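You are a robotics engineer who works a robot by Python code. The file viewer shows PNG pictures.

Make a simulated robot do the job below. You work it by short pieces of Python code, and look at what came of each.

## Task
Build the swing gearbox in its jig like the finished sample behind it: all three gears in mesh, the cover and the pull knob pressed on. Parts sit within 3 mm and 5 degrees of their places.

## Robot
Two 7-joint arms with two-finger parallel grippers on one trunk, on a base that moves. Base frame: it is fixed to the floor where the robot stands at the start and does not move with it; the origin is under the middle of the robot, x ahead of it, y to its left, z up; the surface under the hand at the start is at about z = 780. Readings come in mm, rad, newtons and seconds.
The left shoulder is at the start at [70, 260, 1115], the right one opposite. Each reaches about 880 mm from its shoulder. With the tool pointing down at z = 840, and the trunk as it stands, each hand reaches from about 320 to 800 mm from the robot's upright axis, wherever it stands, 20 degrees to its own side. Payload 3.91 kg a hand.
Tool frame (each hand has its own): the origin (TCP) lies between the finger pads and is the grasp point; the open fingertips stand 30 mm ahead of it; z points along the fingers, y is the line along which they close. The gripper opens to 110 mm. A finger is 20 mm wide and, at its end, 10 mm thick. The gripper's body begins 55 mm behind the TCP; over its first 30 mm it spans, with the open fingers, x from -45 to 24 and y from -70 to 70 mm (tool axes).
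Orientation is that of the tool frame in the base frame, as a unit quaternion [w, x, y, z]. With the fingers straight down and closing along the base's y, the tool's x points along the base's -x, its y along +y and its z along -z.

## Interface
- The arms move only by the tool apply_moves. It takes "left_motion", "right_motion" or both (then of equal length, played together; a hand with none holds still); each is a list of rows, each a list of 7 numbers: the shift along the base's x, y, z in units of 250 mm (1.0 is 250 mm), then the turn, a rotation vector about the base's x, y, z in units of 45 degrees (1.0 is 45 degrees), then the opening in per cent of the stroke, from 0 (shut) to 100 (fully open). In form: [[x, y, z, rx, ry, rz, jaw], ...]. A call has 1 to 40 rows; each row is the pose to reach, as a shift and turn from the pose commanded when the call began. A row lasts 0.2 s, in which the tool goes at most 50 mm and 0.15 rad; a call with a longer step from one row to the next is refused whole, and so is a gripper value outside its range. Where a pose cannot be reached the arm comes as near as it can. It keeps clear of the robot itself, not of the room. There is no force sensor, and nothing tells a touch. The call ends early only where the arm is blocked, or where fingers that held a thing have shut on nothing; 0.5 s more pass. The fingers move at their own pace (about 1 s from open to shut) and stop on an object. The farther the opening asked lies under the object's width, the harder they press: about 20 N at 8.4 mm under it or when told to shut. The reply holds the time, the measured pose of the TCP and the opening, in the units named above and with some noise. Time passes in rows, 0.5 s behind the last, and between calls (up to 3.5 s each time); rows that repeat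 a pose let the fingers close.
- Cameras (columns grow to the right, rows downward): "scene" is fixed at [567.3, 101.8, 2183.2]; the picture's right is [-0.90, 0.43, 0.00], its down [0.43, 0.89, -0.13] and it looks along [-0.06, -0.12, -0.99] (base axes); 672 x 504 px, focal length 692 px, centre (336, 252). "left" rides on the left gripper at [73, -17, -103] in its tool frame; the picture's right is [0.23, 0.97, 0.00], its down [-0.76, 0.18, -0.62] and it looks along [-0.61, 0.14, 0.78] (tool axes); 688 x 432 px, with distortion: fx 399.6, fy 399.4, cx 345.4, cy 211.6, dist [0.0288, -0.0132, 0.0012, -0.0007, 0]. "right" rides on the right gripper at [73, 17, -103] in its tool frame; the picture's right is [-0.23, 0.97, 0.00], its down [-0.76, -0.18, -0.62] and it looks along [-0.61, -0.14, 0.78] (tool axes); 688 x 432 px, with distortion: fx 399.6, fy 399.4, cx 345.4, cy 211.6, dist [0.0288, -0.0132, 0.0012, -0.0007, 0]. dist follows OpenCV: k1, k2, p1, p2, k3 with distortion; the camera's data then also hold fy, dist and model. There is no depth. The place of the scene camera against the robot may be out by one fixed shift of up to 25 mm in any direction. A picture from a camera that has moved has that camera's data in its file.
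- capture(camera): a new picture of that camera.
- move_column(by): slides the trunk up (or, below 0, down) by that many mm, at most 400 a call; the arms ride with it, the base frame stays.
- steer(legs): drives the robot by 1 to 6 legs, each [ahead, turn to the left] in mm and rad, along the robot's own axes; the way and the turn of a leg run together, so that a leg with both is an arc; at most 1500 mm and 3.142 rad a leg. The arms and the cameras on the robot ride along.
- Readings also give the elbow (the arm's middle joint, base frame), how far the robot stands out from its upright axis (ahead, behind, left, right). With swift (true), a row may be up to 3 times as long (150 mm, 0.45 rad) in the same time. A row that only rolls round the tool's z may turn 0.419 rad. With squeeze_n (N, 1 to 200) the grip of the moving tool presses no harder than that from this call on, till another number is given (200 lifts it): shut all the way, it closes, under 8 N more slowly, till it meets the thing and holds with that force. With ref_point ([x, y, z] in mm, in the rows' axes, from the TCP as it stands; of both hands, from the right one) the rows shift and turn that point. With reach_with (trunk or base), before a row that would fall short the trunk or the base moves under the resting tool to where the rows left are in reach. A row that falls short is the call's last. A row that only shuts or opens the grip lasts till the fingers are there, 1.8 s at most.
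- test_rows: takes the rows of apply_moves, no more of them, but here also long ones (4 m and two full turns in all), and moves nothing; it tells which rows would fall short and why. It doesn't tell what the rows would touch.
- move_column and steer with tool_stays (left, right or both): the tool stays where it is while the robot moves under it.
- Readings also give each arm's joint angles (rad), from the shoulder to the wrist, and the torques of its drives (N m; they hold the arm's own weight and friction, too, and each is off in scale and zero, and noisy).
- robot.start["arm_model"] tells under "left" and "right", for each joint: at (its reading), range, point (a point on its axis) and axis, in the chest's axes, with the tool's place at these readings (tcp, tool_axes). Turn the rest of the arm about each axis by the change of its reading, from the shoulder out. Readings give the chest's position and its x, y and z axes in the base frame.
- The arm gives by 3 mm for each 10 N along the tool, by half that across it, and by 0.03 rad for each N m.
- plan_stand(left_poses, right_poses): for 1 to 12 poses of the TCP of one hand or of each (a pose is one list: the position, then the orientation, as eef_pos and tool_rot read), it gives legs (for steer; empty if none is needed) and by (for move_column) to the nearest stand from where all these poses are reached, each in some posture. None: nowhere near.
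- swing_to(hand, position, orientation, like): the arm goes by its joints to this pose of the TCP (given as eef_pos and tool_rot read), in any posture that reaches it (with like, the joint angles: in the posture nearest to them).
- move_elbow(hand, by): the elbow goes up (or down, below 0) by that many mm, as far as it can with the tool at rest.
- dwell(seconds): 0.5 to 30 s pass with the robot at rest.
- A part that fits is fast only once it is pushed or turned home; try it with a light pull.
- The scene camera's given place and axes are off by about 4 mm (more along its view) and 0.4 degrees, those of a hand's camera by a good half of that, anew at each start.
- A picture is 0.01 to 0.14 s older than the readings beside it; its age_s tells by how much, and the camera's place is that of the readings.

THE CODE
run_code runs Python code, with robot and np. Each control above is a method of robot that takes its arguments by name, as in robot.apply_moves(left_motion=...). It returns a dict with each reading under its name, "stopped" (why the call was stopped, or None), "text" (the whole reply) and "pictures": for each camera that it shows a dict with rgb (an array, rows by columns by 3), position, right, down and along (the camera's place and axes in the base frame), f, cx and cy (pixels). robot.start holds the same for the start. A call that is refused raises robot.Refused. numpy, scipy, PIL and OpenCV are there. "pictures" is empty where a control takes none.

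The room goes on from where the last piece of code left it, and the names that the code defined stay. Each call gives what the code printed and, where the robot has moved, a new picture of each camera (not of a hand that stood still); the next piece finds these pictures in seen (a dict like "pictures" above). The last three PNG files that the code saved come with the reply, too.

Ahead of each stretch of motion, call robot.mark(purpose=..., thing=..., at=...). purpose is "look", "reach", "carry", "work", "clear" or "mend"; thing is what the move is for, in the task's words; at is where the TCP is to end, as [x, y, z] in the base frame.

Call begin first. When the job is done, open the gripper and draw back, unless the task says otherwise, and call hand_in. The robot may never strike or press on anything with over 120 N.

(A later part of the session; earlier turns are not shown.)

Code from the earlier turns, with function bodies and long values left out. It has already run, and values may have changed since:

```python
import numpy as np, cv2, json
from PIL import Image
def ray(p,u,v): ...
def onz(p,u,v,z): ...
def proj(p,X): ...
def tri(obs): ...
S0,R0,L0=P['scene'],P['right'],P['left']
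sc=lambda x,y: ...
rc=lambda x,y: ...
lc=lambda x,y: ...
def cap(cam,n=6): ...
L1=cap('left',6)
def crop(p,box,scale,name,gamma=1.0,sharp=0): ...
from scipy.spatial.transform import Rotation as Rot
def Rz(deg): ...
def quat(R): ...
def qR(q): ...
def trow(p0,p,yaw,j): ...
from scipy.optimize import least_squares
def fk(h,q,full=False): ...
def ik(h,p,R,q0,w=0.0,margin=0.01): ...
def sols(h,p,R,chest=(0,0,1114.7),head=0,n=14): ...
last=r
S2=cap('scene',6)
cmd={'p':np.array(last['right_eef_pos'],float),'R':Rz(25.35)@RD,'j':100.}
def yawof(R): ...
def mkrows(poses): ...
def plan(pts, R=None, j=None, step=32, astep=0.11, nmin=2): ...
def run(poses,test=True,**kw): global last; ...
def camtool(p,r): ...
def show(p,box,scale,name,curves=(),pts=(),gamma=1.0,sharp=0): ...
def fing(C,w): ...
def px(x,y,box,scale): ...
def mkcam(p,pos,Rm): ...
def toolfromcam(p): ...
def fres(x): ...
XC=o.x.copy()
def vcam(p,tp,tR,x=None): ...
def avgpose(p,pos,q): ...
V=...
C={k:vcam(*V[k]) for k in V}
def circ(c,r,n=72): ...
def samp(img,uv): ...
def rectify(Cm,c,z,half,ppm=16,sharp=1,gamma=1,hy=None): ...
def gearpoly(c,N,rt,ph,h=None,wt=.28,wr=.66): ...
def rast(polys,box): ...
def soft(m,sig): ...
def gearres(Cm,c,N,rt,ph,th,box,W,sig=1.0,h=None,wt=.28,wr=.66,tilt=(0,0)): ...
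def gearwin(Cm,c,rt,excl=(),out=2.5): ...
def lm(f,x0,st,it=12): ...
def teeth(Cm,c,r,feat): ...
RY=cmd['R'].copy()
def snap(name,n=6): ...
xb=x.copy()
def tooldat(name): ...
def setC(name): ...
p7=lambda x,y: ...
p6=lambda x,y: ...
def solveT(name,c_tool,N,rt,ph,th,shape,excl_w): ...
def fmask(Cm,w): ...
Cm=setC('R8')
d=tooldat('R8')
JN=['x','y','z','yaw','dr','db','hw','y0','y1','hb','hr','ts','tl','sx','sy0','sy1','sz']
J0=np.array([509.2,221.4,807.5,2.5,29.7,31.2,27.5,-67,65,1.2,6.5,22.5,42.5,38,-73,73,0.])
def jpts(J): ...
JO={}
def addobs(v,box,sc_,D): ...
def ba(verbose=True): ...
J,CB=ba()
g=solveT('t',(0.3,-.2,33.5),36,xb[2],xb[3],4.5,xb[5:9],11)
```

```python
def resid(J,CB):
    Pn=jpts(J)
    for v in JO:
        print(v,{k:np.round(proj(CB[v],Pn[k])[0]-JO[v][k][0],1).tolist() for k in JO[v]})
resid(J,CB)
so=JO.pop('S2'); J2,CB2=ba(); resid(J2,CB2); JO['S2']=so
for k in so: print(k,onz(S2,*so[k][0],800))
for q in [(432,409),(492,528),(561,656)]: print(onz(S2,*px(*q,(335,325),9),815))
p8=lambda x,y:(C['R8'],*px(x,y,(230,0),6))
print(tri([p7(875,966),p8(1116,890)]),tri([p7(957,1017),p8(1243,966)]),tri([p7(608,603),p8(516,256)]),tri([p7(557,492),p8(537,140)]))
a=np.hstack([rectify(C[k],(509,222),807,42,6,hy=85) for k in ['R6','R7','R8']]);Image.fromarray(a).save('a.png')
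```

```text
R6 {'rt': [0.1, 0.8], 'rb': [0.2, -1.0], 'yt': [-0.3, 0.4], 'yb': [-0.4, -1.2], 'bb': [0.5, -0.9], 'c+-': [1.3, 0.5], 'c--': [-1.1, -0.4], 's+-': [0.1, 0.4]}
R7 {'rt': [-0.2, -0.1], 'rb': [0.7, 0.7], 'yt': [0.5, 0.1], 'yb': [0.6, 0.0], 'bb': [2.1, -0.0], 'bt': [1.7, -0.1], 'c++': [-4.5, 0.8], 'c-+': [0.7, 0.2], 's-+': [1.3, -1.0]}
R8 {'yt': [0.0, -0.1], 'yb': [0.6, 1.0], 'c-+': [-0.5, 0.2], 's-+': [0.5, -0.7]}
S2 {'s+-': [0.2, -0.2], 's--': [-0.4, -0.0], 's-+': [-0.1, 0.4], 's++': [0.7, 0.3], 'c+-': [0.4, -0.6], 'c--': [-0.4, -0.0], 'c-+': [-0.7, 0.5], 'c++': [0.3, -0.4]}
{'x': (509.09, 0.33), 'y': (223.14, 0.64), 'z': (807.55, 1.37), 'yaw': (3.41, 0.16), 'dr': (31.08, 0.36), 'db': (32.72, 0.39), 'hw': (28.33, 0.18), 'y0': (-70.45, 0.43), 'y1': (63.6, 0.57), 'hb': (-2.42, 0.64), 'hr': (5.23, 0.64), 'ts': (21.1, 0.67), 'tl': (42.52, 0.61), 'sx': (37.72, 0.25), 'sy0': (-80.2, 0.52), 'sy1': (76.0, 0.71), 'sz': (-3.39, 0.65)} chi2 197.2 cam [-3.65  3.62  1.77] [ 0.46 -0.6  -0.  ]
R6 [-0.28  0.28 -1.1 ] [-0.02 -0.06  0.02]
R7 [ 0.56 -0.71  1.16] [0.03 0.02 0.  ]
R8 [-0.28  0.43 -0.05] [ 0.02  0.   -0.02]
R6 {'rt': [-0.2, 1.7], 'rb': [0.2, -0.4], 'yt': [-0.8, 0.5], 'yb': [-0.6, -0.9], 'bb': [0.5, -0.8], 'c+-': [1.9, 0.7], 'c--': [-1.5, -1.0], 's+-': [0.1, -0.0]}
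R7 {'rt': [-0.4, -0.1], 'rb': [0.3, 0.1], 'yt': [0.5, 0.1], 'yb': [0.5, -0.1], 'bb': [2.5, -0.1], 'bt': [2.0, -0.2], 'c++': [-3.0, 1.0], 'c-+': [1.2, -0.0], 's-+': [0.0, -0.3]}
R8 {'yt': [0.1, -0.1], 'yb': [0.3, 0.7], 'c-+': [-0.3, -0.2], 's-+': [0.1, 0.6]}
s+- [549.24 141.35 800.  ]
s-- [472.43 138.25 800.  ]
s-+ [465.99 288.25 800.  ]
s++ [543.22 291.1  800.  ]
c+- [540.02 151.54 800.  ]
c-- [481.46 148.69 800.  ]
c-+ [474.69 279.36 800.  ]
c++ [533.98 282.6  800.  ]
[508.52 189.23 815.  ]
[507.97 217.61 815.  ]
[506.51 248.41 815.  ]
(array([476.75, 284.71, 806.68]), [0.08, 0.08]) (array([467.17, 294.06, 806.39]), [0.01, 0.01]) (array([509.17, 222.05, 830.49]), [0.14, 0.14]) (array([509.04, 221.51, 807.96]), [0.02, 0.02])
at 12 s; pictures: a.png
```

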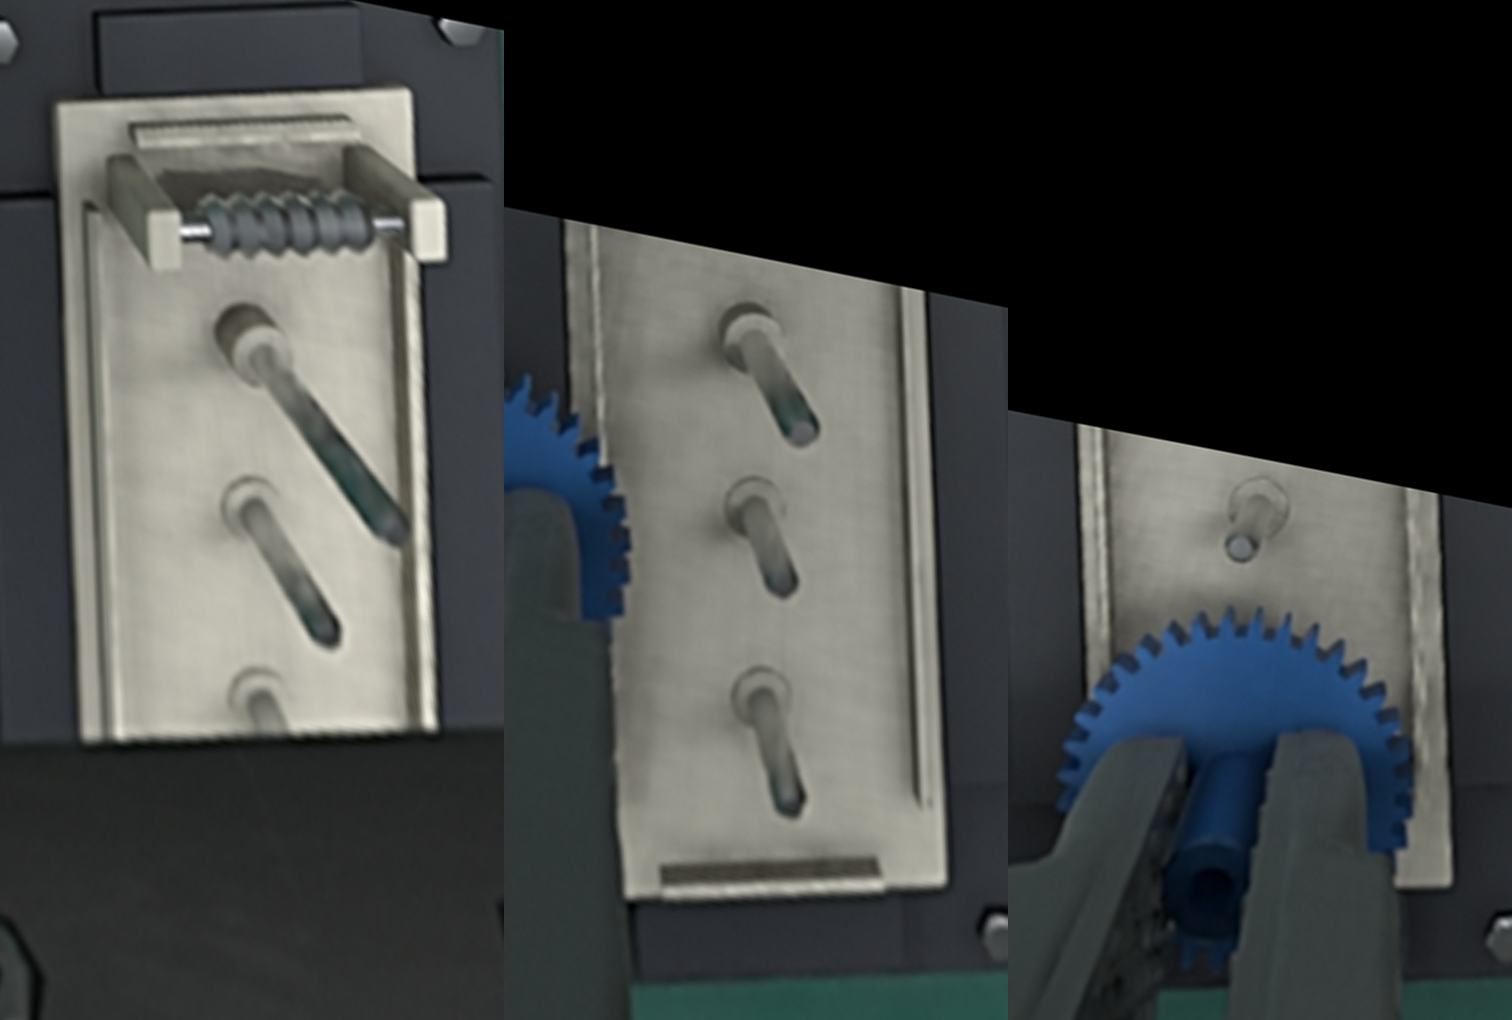

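```python
del JO['R7']['c++']
for k in ['c+-','c--','c-+','c++']: JO['S2'][k]=(JO['S2'][k][0],.6)
for k in ['c+-','c--']: JO['R6'][k]=(JO['R6'][k][0],.7)
J,CB=ba();resid(J,CB)
C['t']=CB['R8']; g=solveT('t',(0.3,-.2,33.5),36,xb[2],xb[3],4.5,xb[5:9],11); print(g)
print('pin',jpts(J)['bt'],'gear',g[0][:3],'need',jpts(J)['bt']-g[0][:3])
```

```text
{'x': (509.28, 0.33), 'y': (221.65, 0.63), 'z': (806.61, 1.41), 'yaw': (2.28, 0.16), 'dr': (29.4, 0.34), 'db': (31.64, 0.38), 'hw': (29.76, 0.23), 'y0': (-68.38, 0.45), 'y1': (64.25, 0.58), 'hb': (1.38, 0.72), 'hr': (6.53, 0.71), 'ts': (24.82, 0.75), 'tl': (43.8, 0.7), 'sx': (39.1, 0.23), 'sy0': (-78.68, 0.48), 'sy1': (73.87, 0.61), 'sz': (-0.28, 0.64)} chi2 27.5 cam [-4.55  2.58  1.14] [ 0.09 -0.18 -0.1 ]
R6 [-0.04  0.18  0.04] [-0.01  0.   -0.01]
R7 [-0.11  0.06 -0.1 ] [ 0.01 -0.01 -0.01]
R8 [ 0.15 -0.24  0.03] [0.01 0.   0.01]
S2 [ 1.48  0.73 27.81] [ 0.07 -0.04 -0.09]
R6 {'rt': [-0.2, 0.7], 'rb': [-0.2, -0.3], 'yt': [0.2, 0.8], 'yb': [-0.1, -0.5], 'bb': [-0.0, -1.0], 'c+-': [-0.3, 0.2], 'c--': [0.3, -0.1], 's+-': [0.2, 0.1]}
R7 {'rt': [0.1, -0.2], 'rb': [0.1, 0.6], 'yt': [-0.0, 0.4], 'yb': [-0.4, 0.2], 'bb': [0.3, 0.1], 'bt': [0.2, 0.2], 'c-+': [-0.3, 0.0], 's-+': [0.1, -0.2]}
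R8 {'yt': [-0.1, -0.2], 'yb': [0.0, 1.0], 'c-+': [0.1, 0.1], 's-+': [0.3, -0.1]}
S2 {'s+-': [-0.0, 0.0], 's--': [0.0, -0.1], 's-+': [-0.1, 0.0], 's++': [0.1, 0.1], 'c+-': [0.1, -0.3], 'c--': [0.2, -0.1], 'c-+': [-0.5, 0.2], 'c++': [-0.4, -0.4]}
(array([508.57, 252.13, 840.96,   0.07]), 9.849907303322714, array([ 0.63,  0.07, 32.57]))
pin [508.02 253.26 831.43] gear [508.57 252.13 840.96] need [-0.54  1.13 -9.53]
at 12 s; pictures: none, as the robot has not moved
```

```python
robot.mark(purpose="carry",thing="blue gear",at=[508.05,253.3,847])
run(plan([(508.05,253.3,871),(508.05,253.3,864)],step=5))
snap('R9');Cm=setC('R9')
d=tooldat('R9');print(d[1]-d[0],d[2]-d[0],d[3]-d[0])
def jigcurves(Cm,J):
    Pn=jpts(J)
    return [proj(Cm,[Pn[k] for k in ['c+-','c--','c-+','c++','c+-']])]+[proj(Cm,circ(Pn[k],r_)) for k,r_ in [('rt',1.7),('yt',1.7),('bt',1.7),('rb',4.6),('yb',4.6),('bb',4.6),('s+-',3.2),('s--',3.2),('s-+',3.2),('s++',3.2)]]
show(Cm,(230,0,460,200),6,'a.png',jigcurves(Cm,J),gamma=.8,sharp=1);
def shiftof(a,b,box):
    A=cv2.cvtColor(V[a][0]['rgbf'],cv2.COLOR_RGB2GRAY);B=cv2.cvtColor(V[b][0]['rgbf'],cv2.COLOR_RGB2GRAY)
    yy,xx=np.mgrid[box[1]:box[3],box[0]:box[2]];uv=np.stack([xx.ravel(),yy.ravel()],1).astype(float);t=samp(A,uv);t=(t-t.mean())/t.std()
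    def f(d):
        u=samp(B,uv+d);return (u-u.mean())/u.std()-t
    o=min([least_squares(f,d0,diff_step=None,x_scale=1) for d0 in [(0.1,0.1),(0.1,3.1),(0.1,-3.1)]],key=lambda o:o.cost);return o.x,round(float(np.sqrt(np.mean(o.fun**2))),2)
print('hub shift in picture',shiftof('R8','R9',(323,151,345,174)))
```

```text
t 13.3 stopped None cmd [508.05 253.3  864.  ] meas-cmd [ 0.25  0.5  -0.2 ] rot err deg [ 0.16  0.   -0.14] w 11.1
  q [1.833, -0.101, -1.92, 1.55, -1.197, 0.265, 2.065] tau [17.45, 1.62, 7.68, -2.27, 0.12, 0.01, 0.05] elbow [552.9, 27.5, 1201.7] chest [79.2, 18.4, 1114.2]
R9 cam reading-cmd [-0.03  1.38  0.76] [ 0.21  0.02 -0.25]
[-0.03  1.38  0.76] [ 0.25  0.5  -0.2 ] [-0.34  0.77 -0.83]
hub shift in picture (array([-0.12, -0.09]), 0.12)
at 13 s; pictures: scene, right, a.png
```

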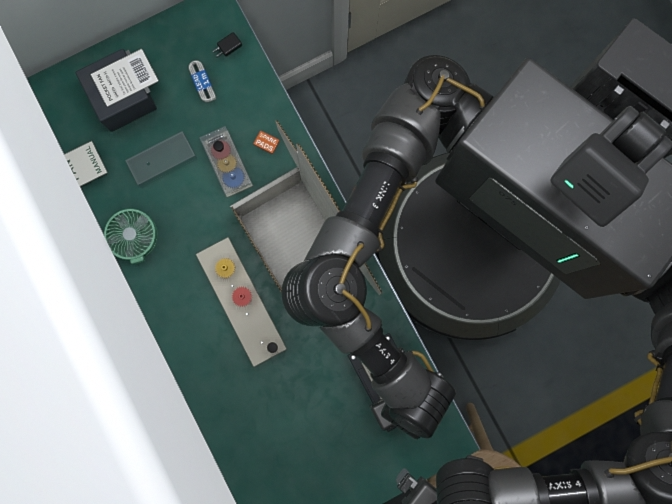

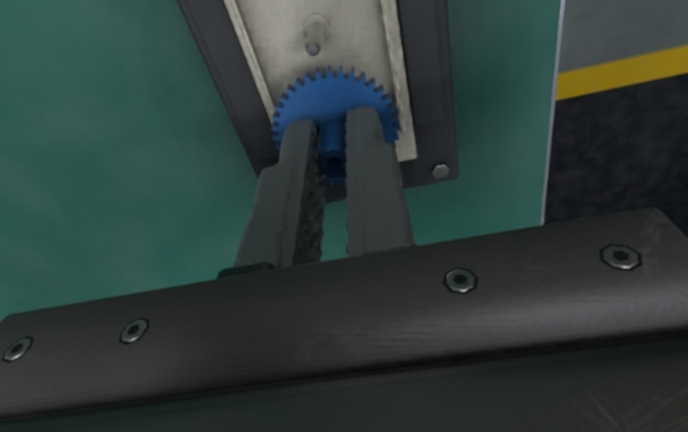

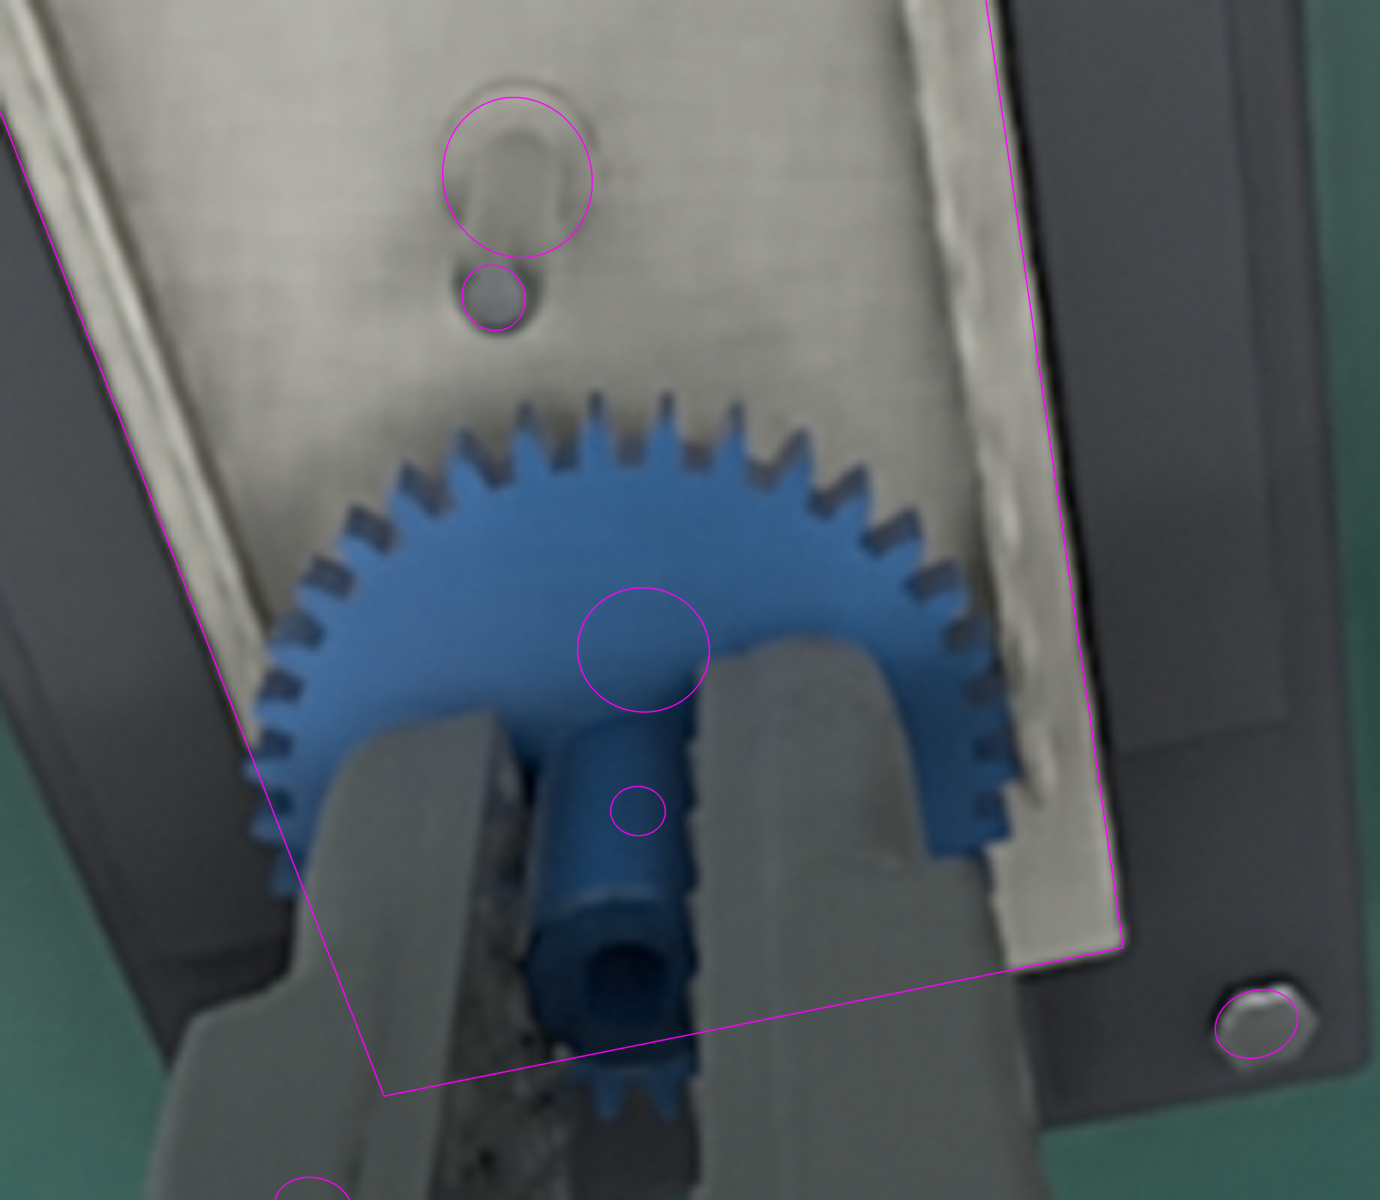

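```python
run(plan([(508.05,253.3,845.3)],step=7))
snap('R10');Cm=setC('R10')
d=tooldat('R10');print(d[1]-d[0],d[2]-d[0],d[3]-d[0])
show(Cm,(230,0,460,220),6,'a.png',jigcurves(Cm,J),gamma=.8,sharp=1);
print('hub shift in picture',shiftof('R8','R10',(323,151,345,174)))
```

```text
t 14.3 stopped None cmd [508.05 253.3  845.3 ] meas-cmd [-0.15  0.4   0.6 ] rot err deg [ 0.24 -0.08 -0.14] w 11.1
  q [1.798, -0.105, -1.934, 1.545, -1.185, 0.232, 2.063] tau [16.94, 2.27, 7.2, -0.82, -0.09, 0.26, 0.07] elbow [556.0, 31.0, 1187.2] chest [79.1, 18.5, 1114.3]
R10 cam reading-cmd [0.04 1.22 1.14] [ 0.33 -0.09 -0.15]
[0.04 1.22 1.14] [-0.15  0.4   0.6 ] [-1.72  0.54  0.16]
hub shift in picture (array([ 1.57, -7.65]), 1.0)
at 14 s; pictures: scene, right, a.png
```

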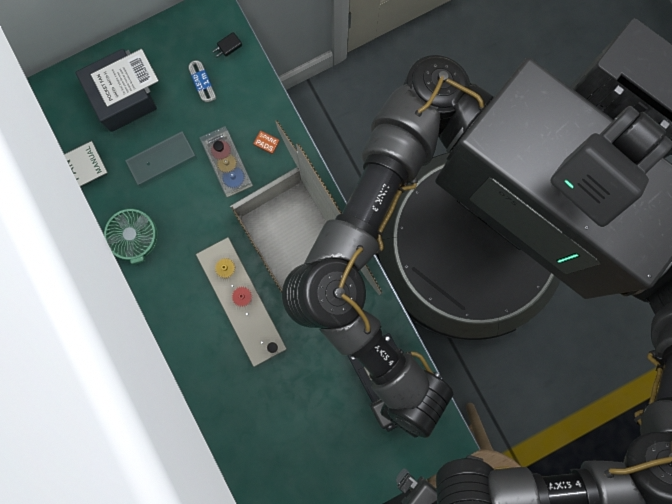

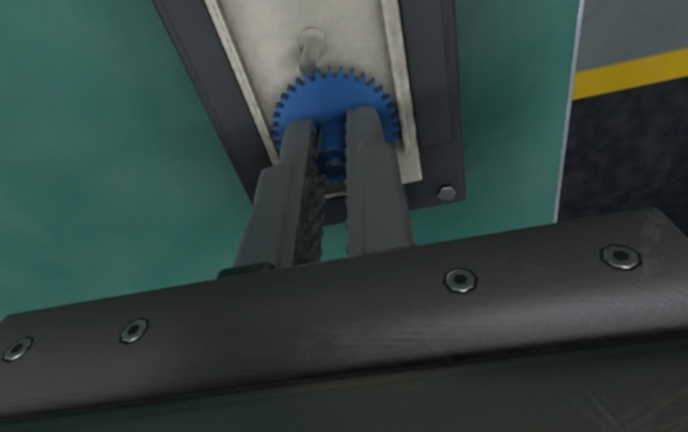

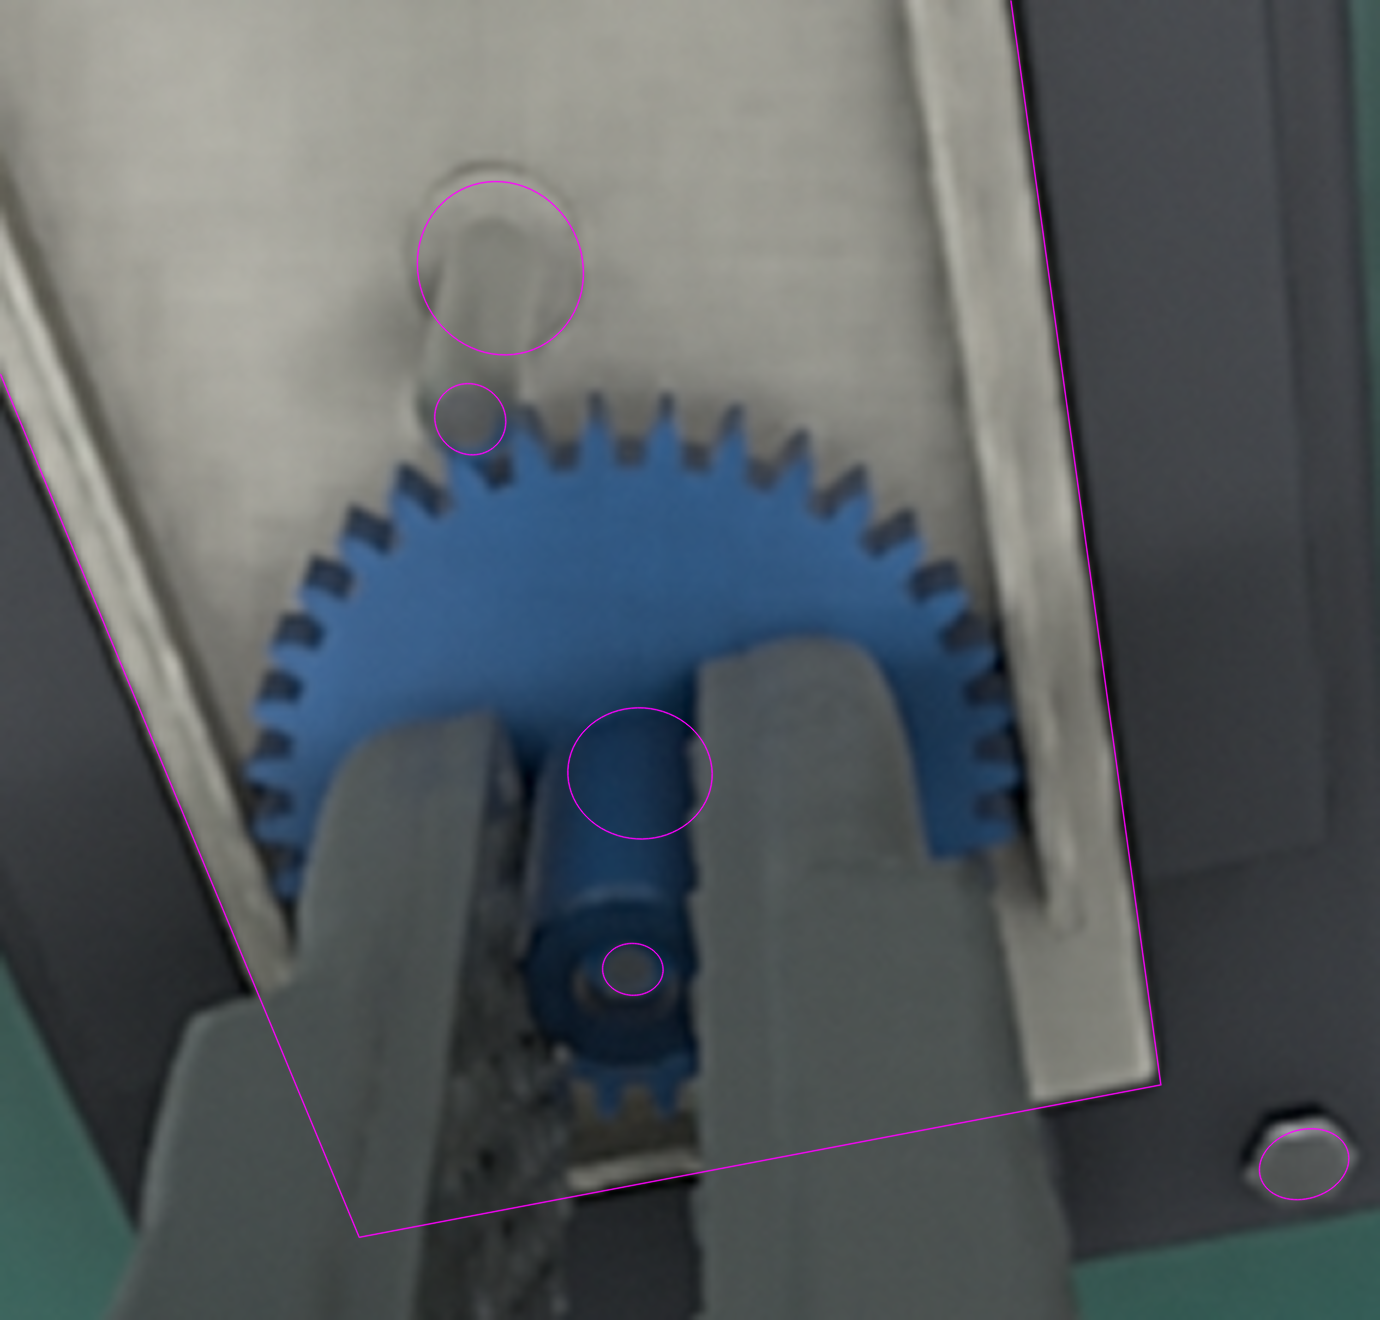

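```python
SC=CB['S2']
pb=onz(SC,*sc(463,673),812);py_=onz(SC,*sc(371,501),812);pr=onz(SC,*sc(423,589),806);pk=onz(SC,*sc(516,742),800)
print(pb,py_,pr,pk)
off=np.array([700.6,.8,812])-pb; py_+=off;pr+=off;pk+=off
robot.mark(purpose="clear",thing="blue gear",at=[508,253,882])
a=[(cmd['p'].copy(),cmd['R'],27)]+plan([(508.05,253.3,882)],j=27,step=26)
run([(p,R_,27) for p,R_,_ in a])
snap('R11');Cm=setC('R11')
show(Cm,(230,0,460,200),6,'a.png',jigcurves(Cm,J),gamma=.8,sharp=1);
robot.mark(purpose="reach",thing="yellow gear",at=[py_[0],py_[1],870])
run(plan([(590,190,892),(680,30,892),(py_[0],py_[1],870)],step=44))
snap('R12');Cm=setC('R12')
crop(Cm,(230,0,460,200),6,'b.png',gamma=.8,sharp=1);
```

```text
[702.47   0.02 812.  ] [ 710.05 -132.19  812.  ] [703.73 -63.47 806.  ] [690.84  56.54 800.  ]
t 15.9 stopped None cmd [508.05 253.3  882.  ] meas-cmd [-0.45  0.9   0.2 ] rot err deg [-0.08  0.08 -0.3 ] w 29.8
  q [1.873, -0.103, -1.911, 1.553, -1.204, 0.311, 2.07] tau [17.09, 2.04, 7.7, -2.4, 0.02, 0.24, 0.06] elbow [547.3, 28.1, 1217.0] chest [79.7, 18.0, 1114.6]
R11 cam reading-cmd [-2.31  1.72 -1.21] [-0.06  0.14 -0.2 ]
t 18.9 stopped None cmd [ 708.17 -131.41  870.  ] meas-cmd [-0.37  0.21  1.3 ] rot err deg [-0.16  0.16 -0.3 ] w 29.8
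  q [2.023, 0.855, -2.246, 1.801, -1.194, 0.213, 1.295] tau [15.4, -6.19, 7.53, -2.0, 0.07, 0.1, 0.05] elbow [592.7, -325.2, 1216.0] chest [79.8, 18.0, 1114.6]
R12 cam reading-cmd [-0.36  1.5   0.76] [-0.08  0.16 -0.2 ]
at 19 s; pictures: scene, right, a.png, b.png
```

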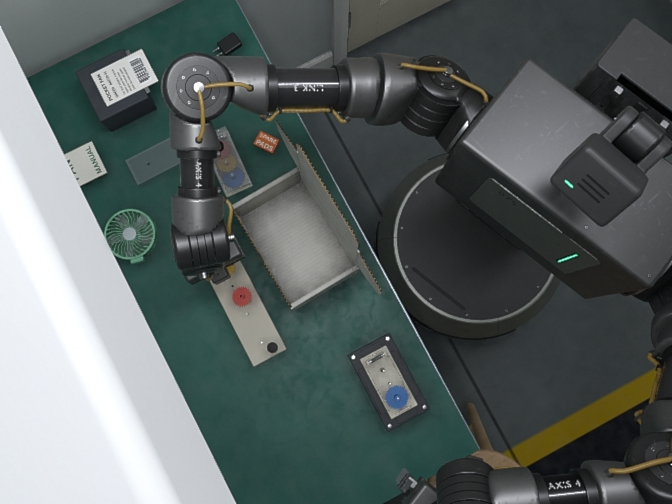

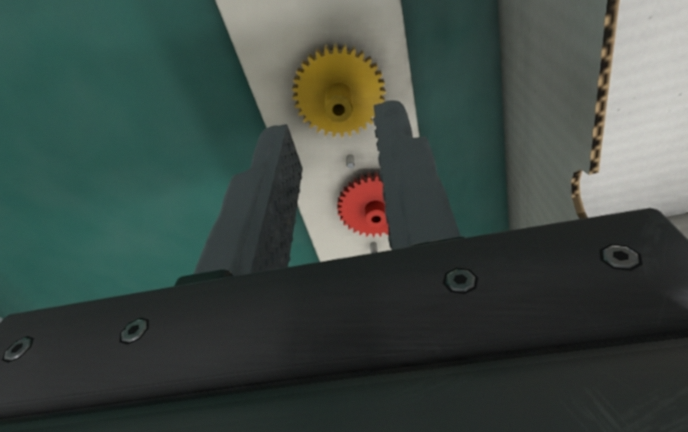

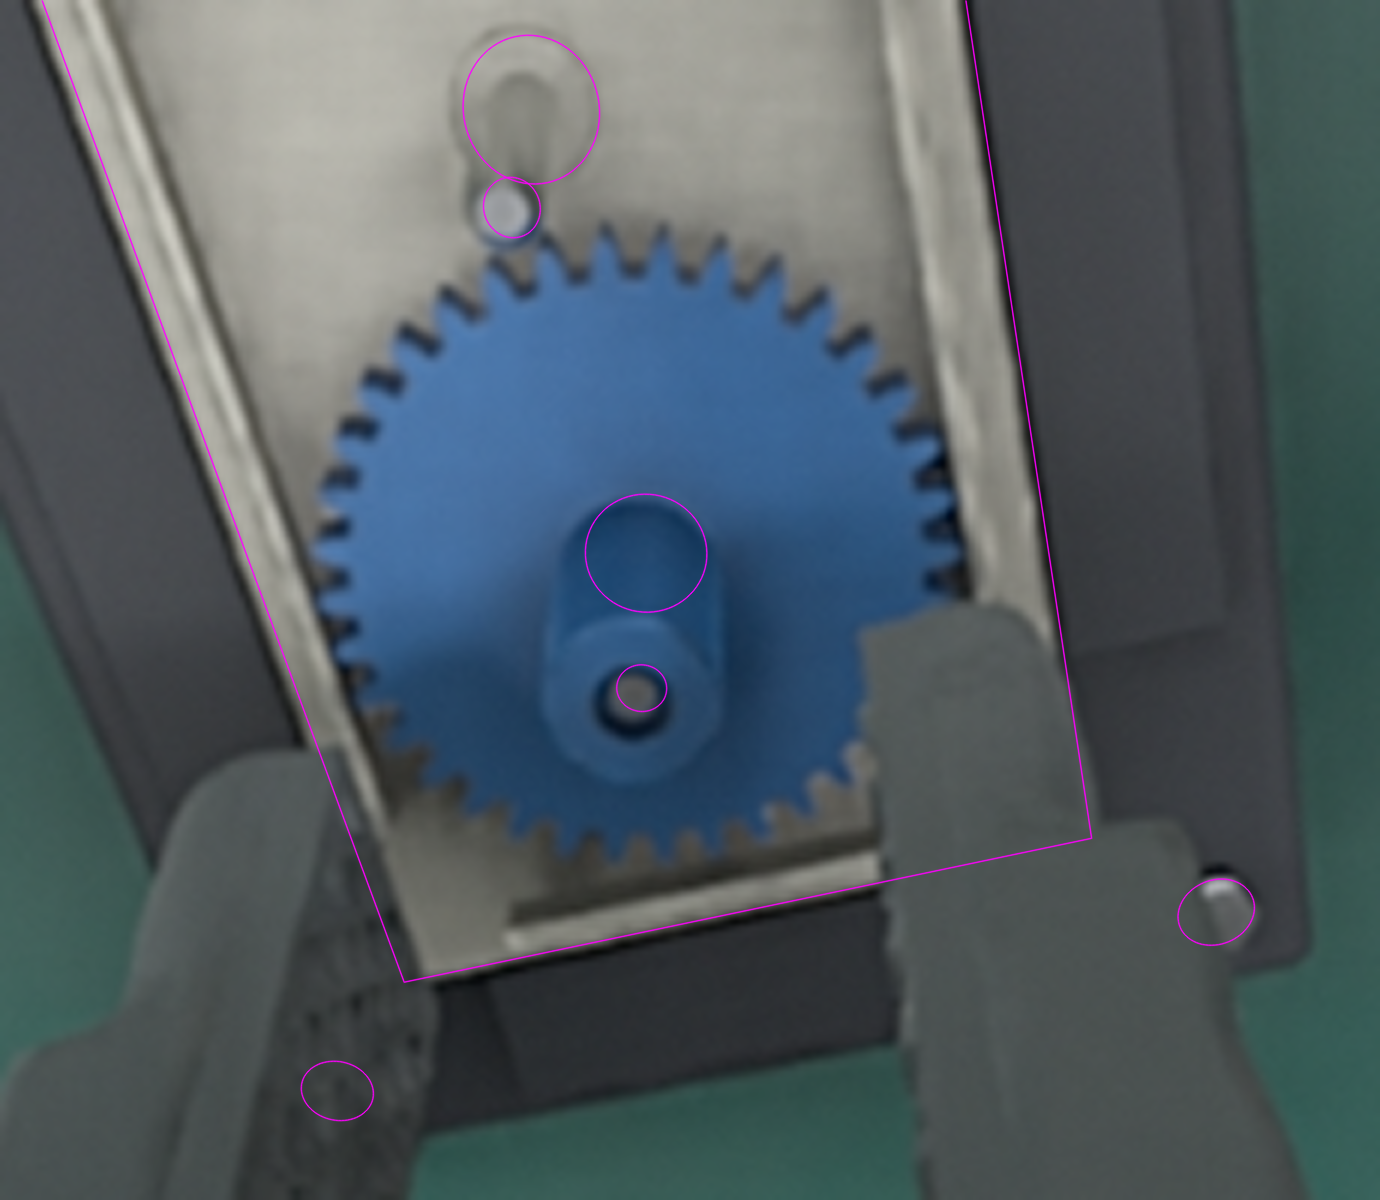

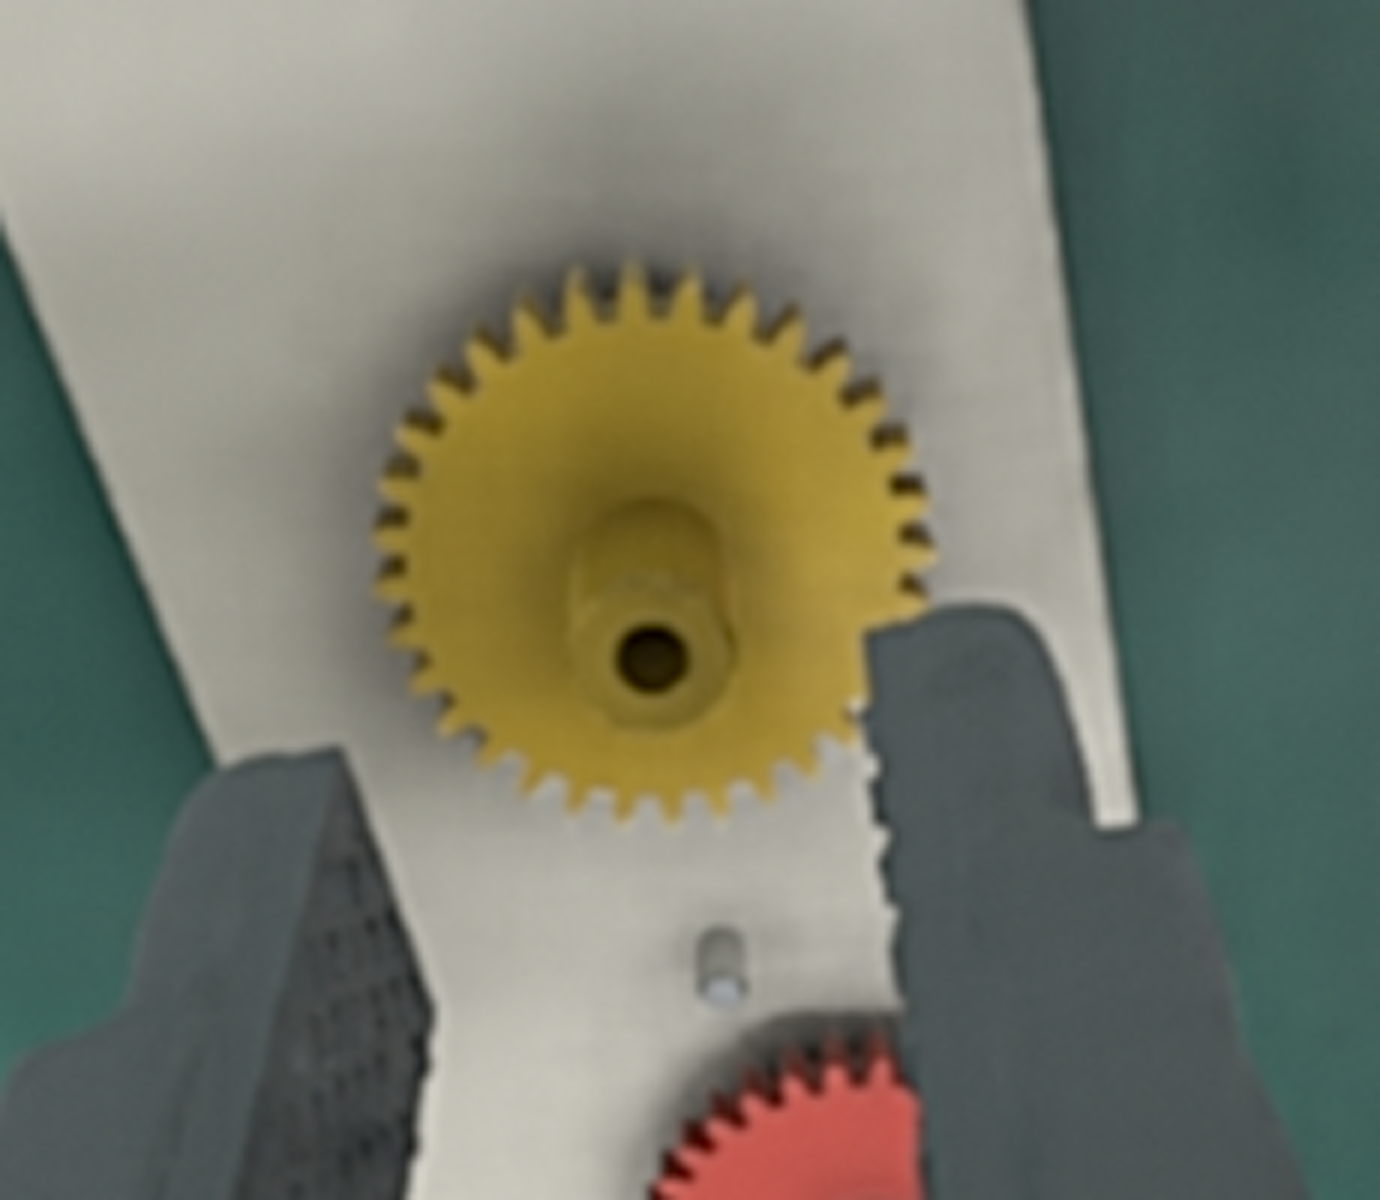

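```python
Cm=C['R12']; fy=Cm['rgbf'][...,0]-Cm['rgbf'][...,2]
hole=px(652,659,(230,0),6); c=onz(Cm,*hole,812); print(c, tri([(Cm,*hole),(L0,*lc(209,290))]))
c[2]=797.5; Ny,ph,am=teeth(Cm,c,20,fy); print(Ny,ph,am)
rty=1.25*(Ny/2+1)-.03
gy=solveT('R12',Cm['tR'].T@(c-Cm['tp']),Ny,rty,ph,4.5,xb[5:9],30);print(gy)
cy=gy[0][:3]
hz=min(np.arange(800,820,.1),key=lambda z:np.linalg.norm(proj(Cm,(cy[0],cy[1],z))[0]-hole));print('hub top',hz,onz(Cm,*hole,hz))
show(Cm,(270,20,420,170),8,'a.png',[proj(Cm,gearpoly(cy,Ny,rty,gy[0][3],*xb[6:9]))]+[proj(Cm,circ((cy[0],cy[1],z),r_)) for z,r_ in [(cy[2],6),(hz,6),(hz,2.6)]],gamma=.7,sharp=1);
gb=solveT('R11',C['R11']['tR'].T@(np.array([508.5,253.3,813])-C['R11']['tp']),36,xb[2],.06,4.5,xb[5:9],30);print('blue in jig',gb,np.degrees(gb[0][3]))
crop(Cm,(320,160,410,250),10,'b.png',sharp=1)
a=np.hstack([crop(L1,(30,35,100,100),9,None,sharp=.7,gamma=.7),crop(L1,(100,45,170,110),9,None,sharp=.7,gamma=.7)]);Image.fromarray(a).save('c.png')
```

```text
[ 707.73 -130.13  812.  ] (array([ 706.24, -130.06,  809.95]), [1.82, 1.82])
32 0.06511590629816055 19.47958
(array([ 707.93, -129.74,  795.32,    0.06]), 5.808501984758271, array([-1.81, -0.02, 74.67]))
hub top 811.0000000000025 [ 707.83 -129.7   811.  ]
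blue in jig (array([508.21, 252.36, 814.76,   0.07]), 11.471880960577485, array([ 0.87, -0.28, 67.24])) 3.874962444674148
at 19 s; pictures: a.png, b.png, c.png
```

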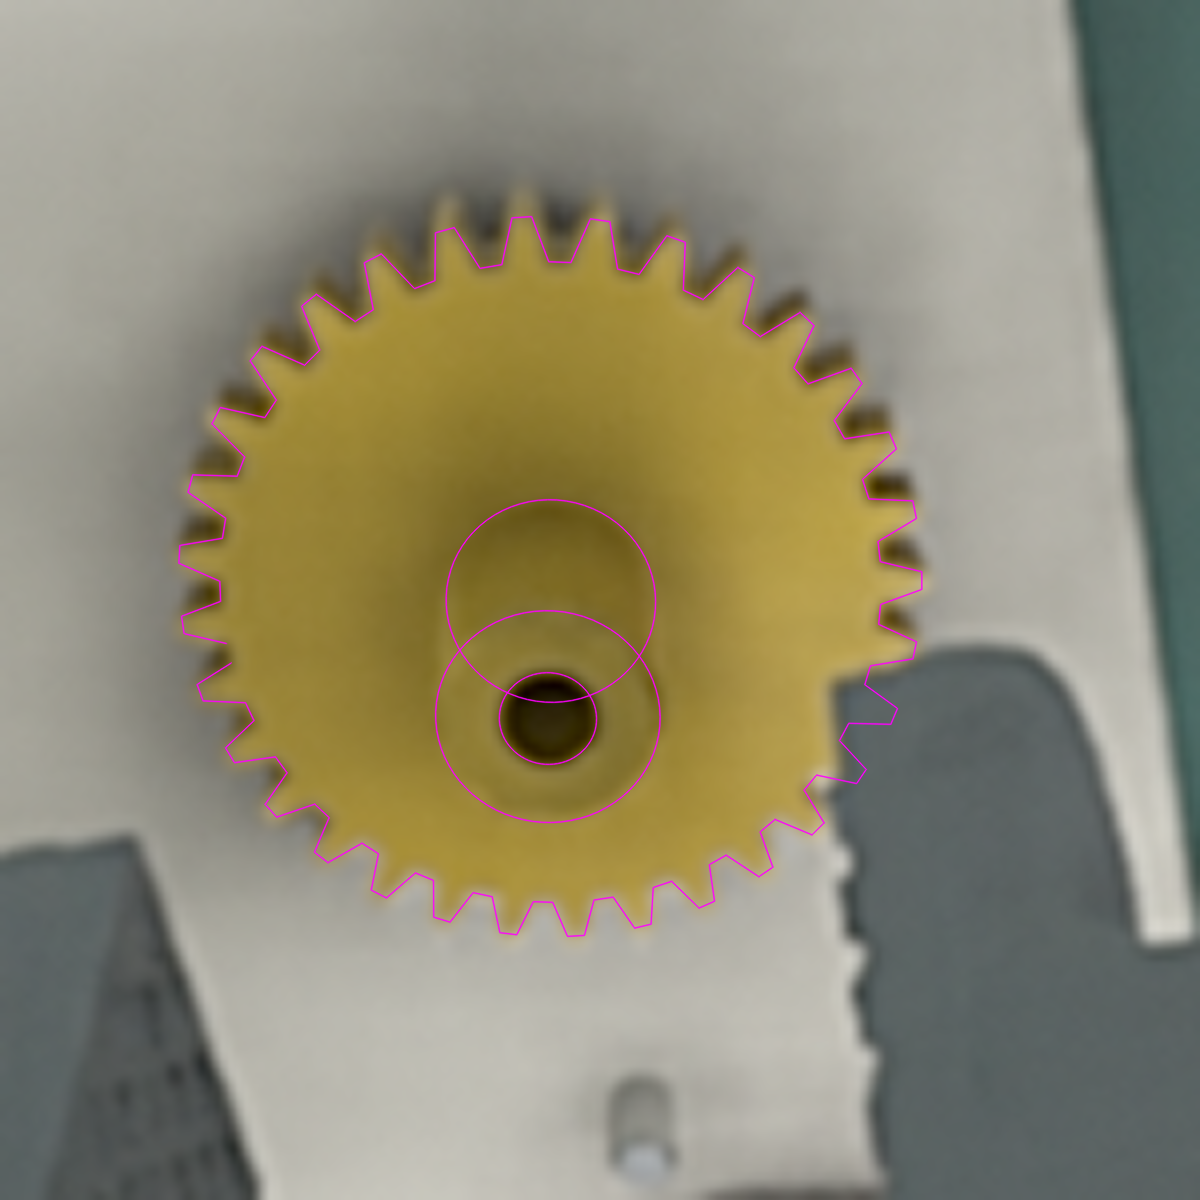

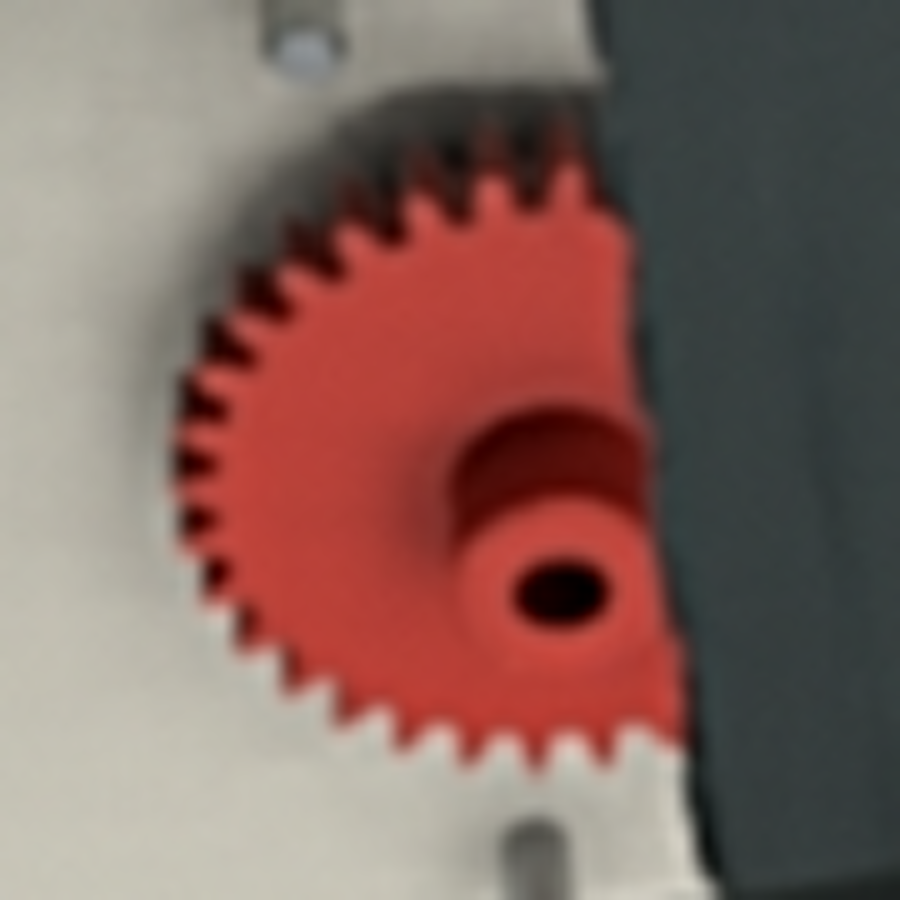

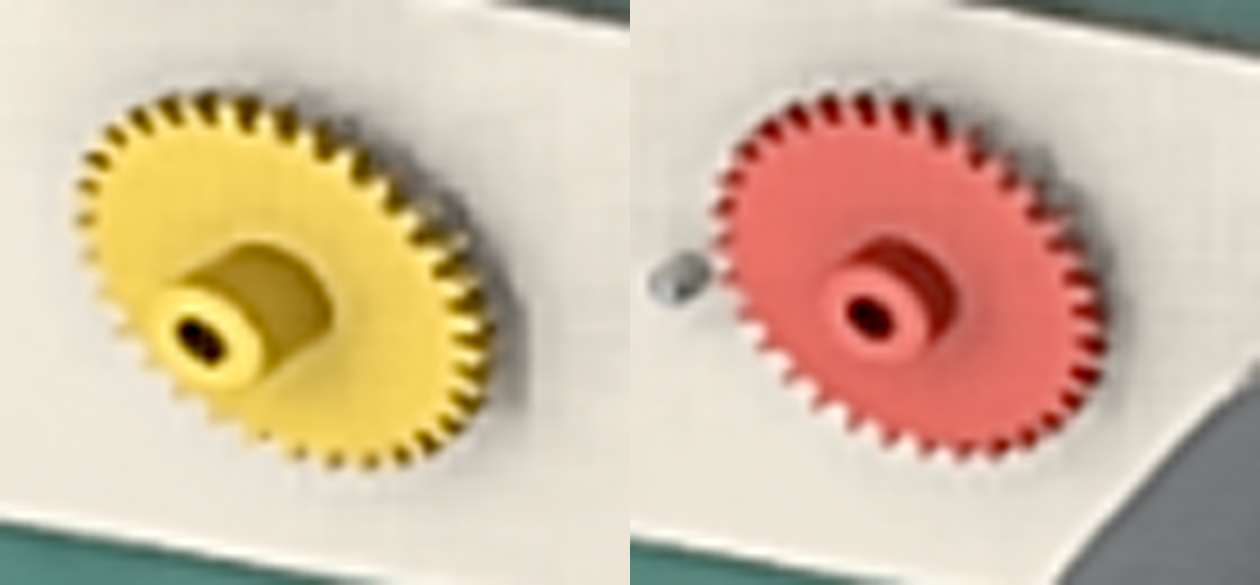

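```python
robot.mark(purpose="reach",thing="yellow gear",at=[707.8,-129.9,829])
run(plan([(707.8,-129.9,845),(707.8,-129.9,829)],step=20))
snap('R13',3);Cm=setC('R13')
g=solveT('R13',(0,0,33),32,rty,gy[0][3],4.5,xb[5:9],30);print(g)
assert abs(g[2][0])<2 and abs(g[2][1])<1.2 and 31<g[2][2]<36
run([(cmd['p'],cmd['R'],0)],test=False)
snap('R14',3);Cm=setC('R14')
g14=solveT('R14',(0,0,33),32,rty,gy[0][3],4.5,xb[5:9],11);print(g14)
assert 9<last['right_width']<13
robot.mark(purpose="carry",thing="yellow gear",at=[509.3,222,880])
run(plan([(707.8,-129.9,858),(700,-90,890),(665,60,900),(570,205,900),(520,222,892),(509.3,222,880)],step=42))
snap('R15');Cm=setC('R15')
d=tooldat('R15');print(d[1]-d[0],d[2]-d[0],d[3]-d[0])
print('hub shift',shiftof('R14','R15',(323,143,345,166)))
show(Cm,(230,0,460,240),5,'a.png',jigcurves(Cm,J),gamma=.8,sharp=1);
crop(Cm,(270,0,390,90),10,'b.png',gamma=.8,sharp=1);
```

```text
t 20.1 stopped None cmd [ 707.8 -129.9  829. ] meas-cmd [-1.   0.4 -1.2] rot err deg [-0.16  0.16 -0.14] w 29.8
  q [1.899, 0.86, -2.197, 1.777, -1.168, 0.136, 1.285] tau [14.91, -3.87, 7.25, -0.92, 0.04, -0.01, 0.05] elbow [602.5, -322.2, 1183.6] chest [79.6, 17.4, 1114.7]
R13 cam reading-cmd [-0.76  1.72  0.31] [-0.18  0.24 -0.09]
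(array([ 708.55, -129.62,  795.99,    0.07]), 6.509977334596601, array([-0.35, -0.89, 33.01]))
t 20.9 stopped None cmd [ 707.8 -129.9  829. ] meas-cmd [-1.1  0.3 -1. ] rot err deg [-0.16  0.16 -0.14] w 10.8
  q [1.899, 0.86, -2.197, 1.777, -1.168, 0.136, 1.283] tau [15.4, -5.21, 7.3, -0.72, 0.09, 0.01, 0.0] elbow [602.5, -322.2, 1183.6] chest [79.5, 17.3, 1114.6]
R14 cam reading-cmd [-0.79  1.63  0.41] [-0.18  0.25 -0.09]
(array([ 708.04, -129.47,  795.76,    0.04]), 5.260107644834099, array([-0.52, -0.38, 33.23]))
t 24.2 stopped None cmd [509.3 222.  880. ] meas-cmd [-1.2  1.3 -2. ] rot err deg [-0.08 -0.08 -0.3 ] w 10.8
  q [1.878, -0.026, -1.911, 1.688, -1.192, 0.267, 2.119] tau [16.49, 2.52, 7.56, -1.98, 0.16, 0.12, 0.04] elbow [564.6, 3.6, 1221.1] chest [79.9, 18.7, 1114.4]
R15 cam reading-cmd [-0.43  2.58 -0.6 ] [-0.08  0.02 -0.21]
[-0.43  2.58 -0.6 ] [-1.2  1.3 -2. ] [-1.73  1.55 -1.26]
hub shift (array([0.12, 0.04]), 0.31)
at 24 s; pictures: scene, right, a.png, b.png
```

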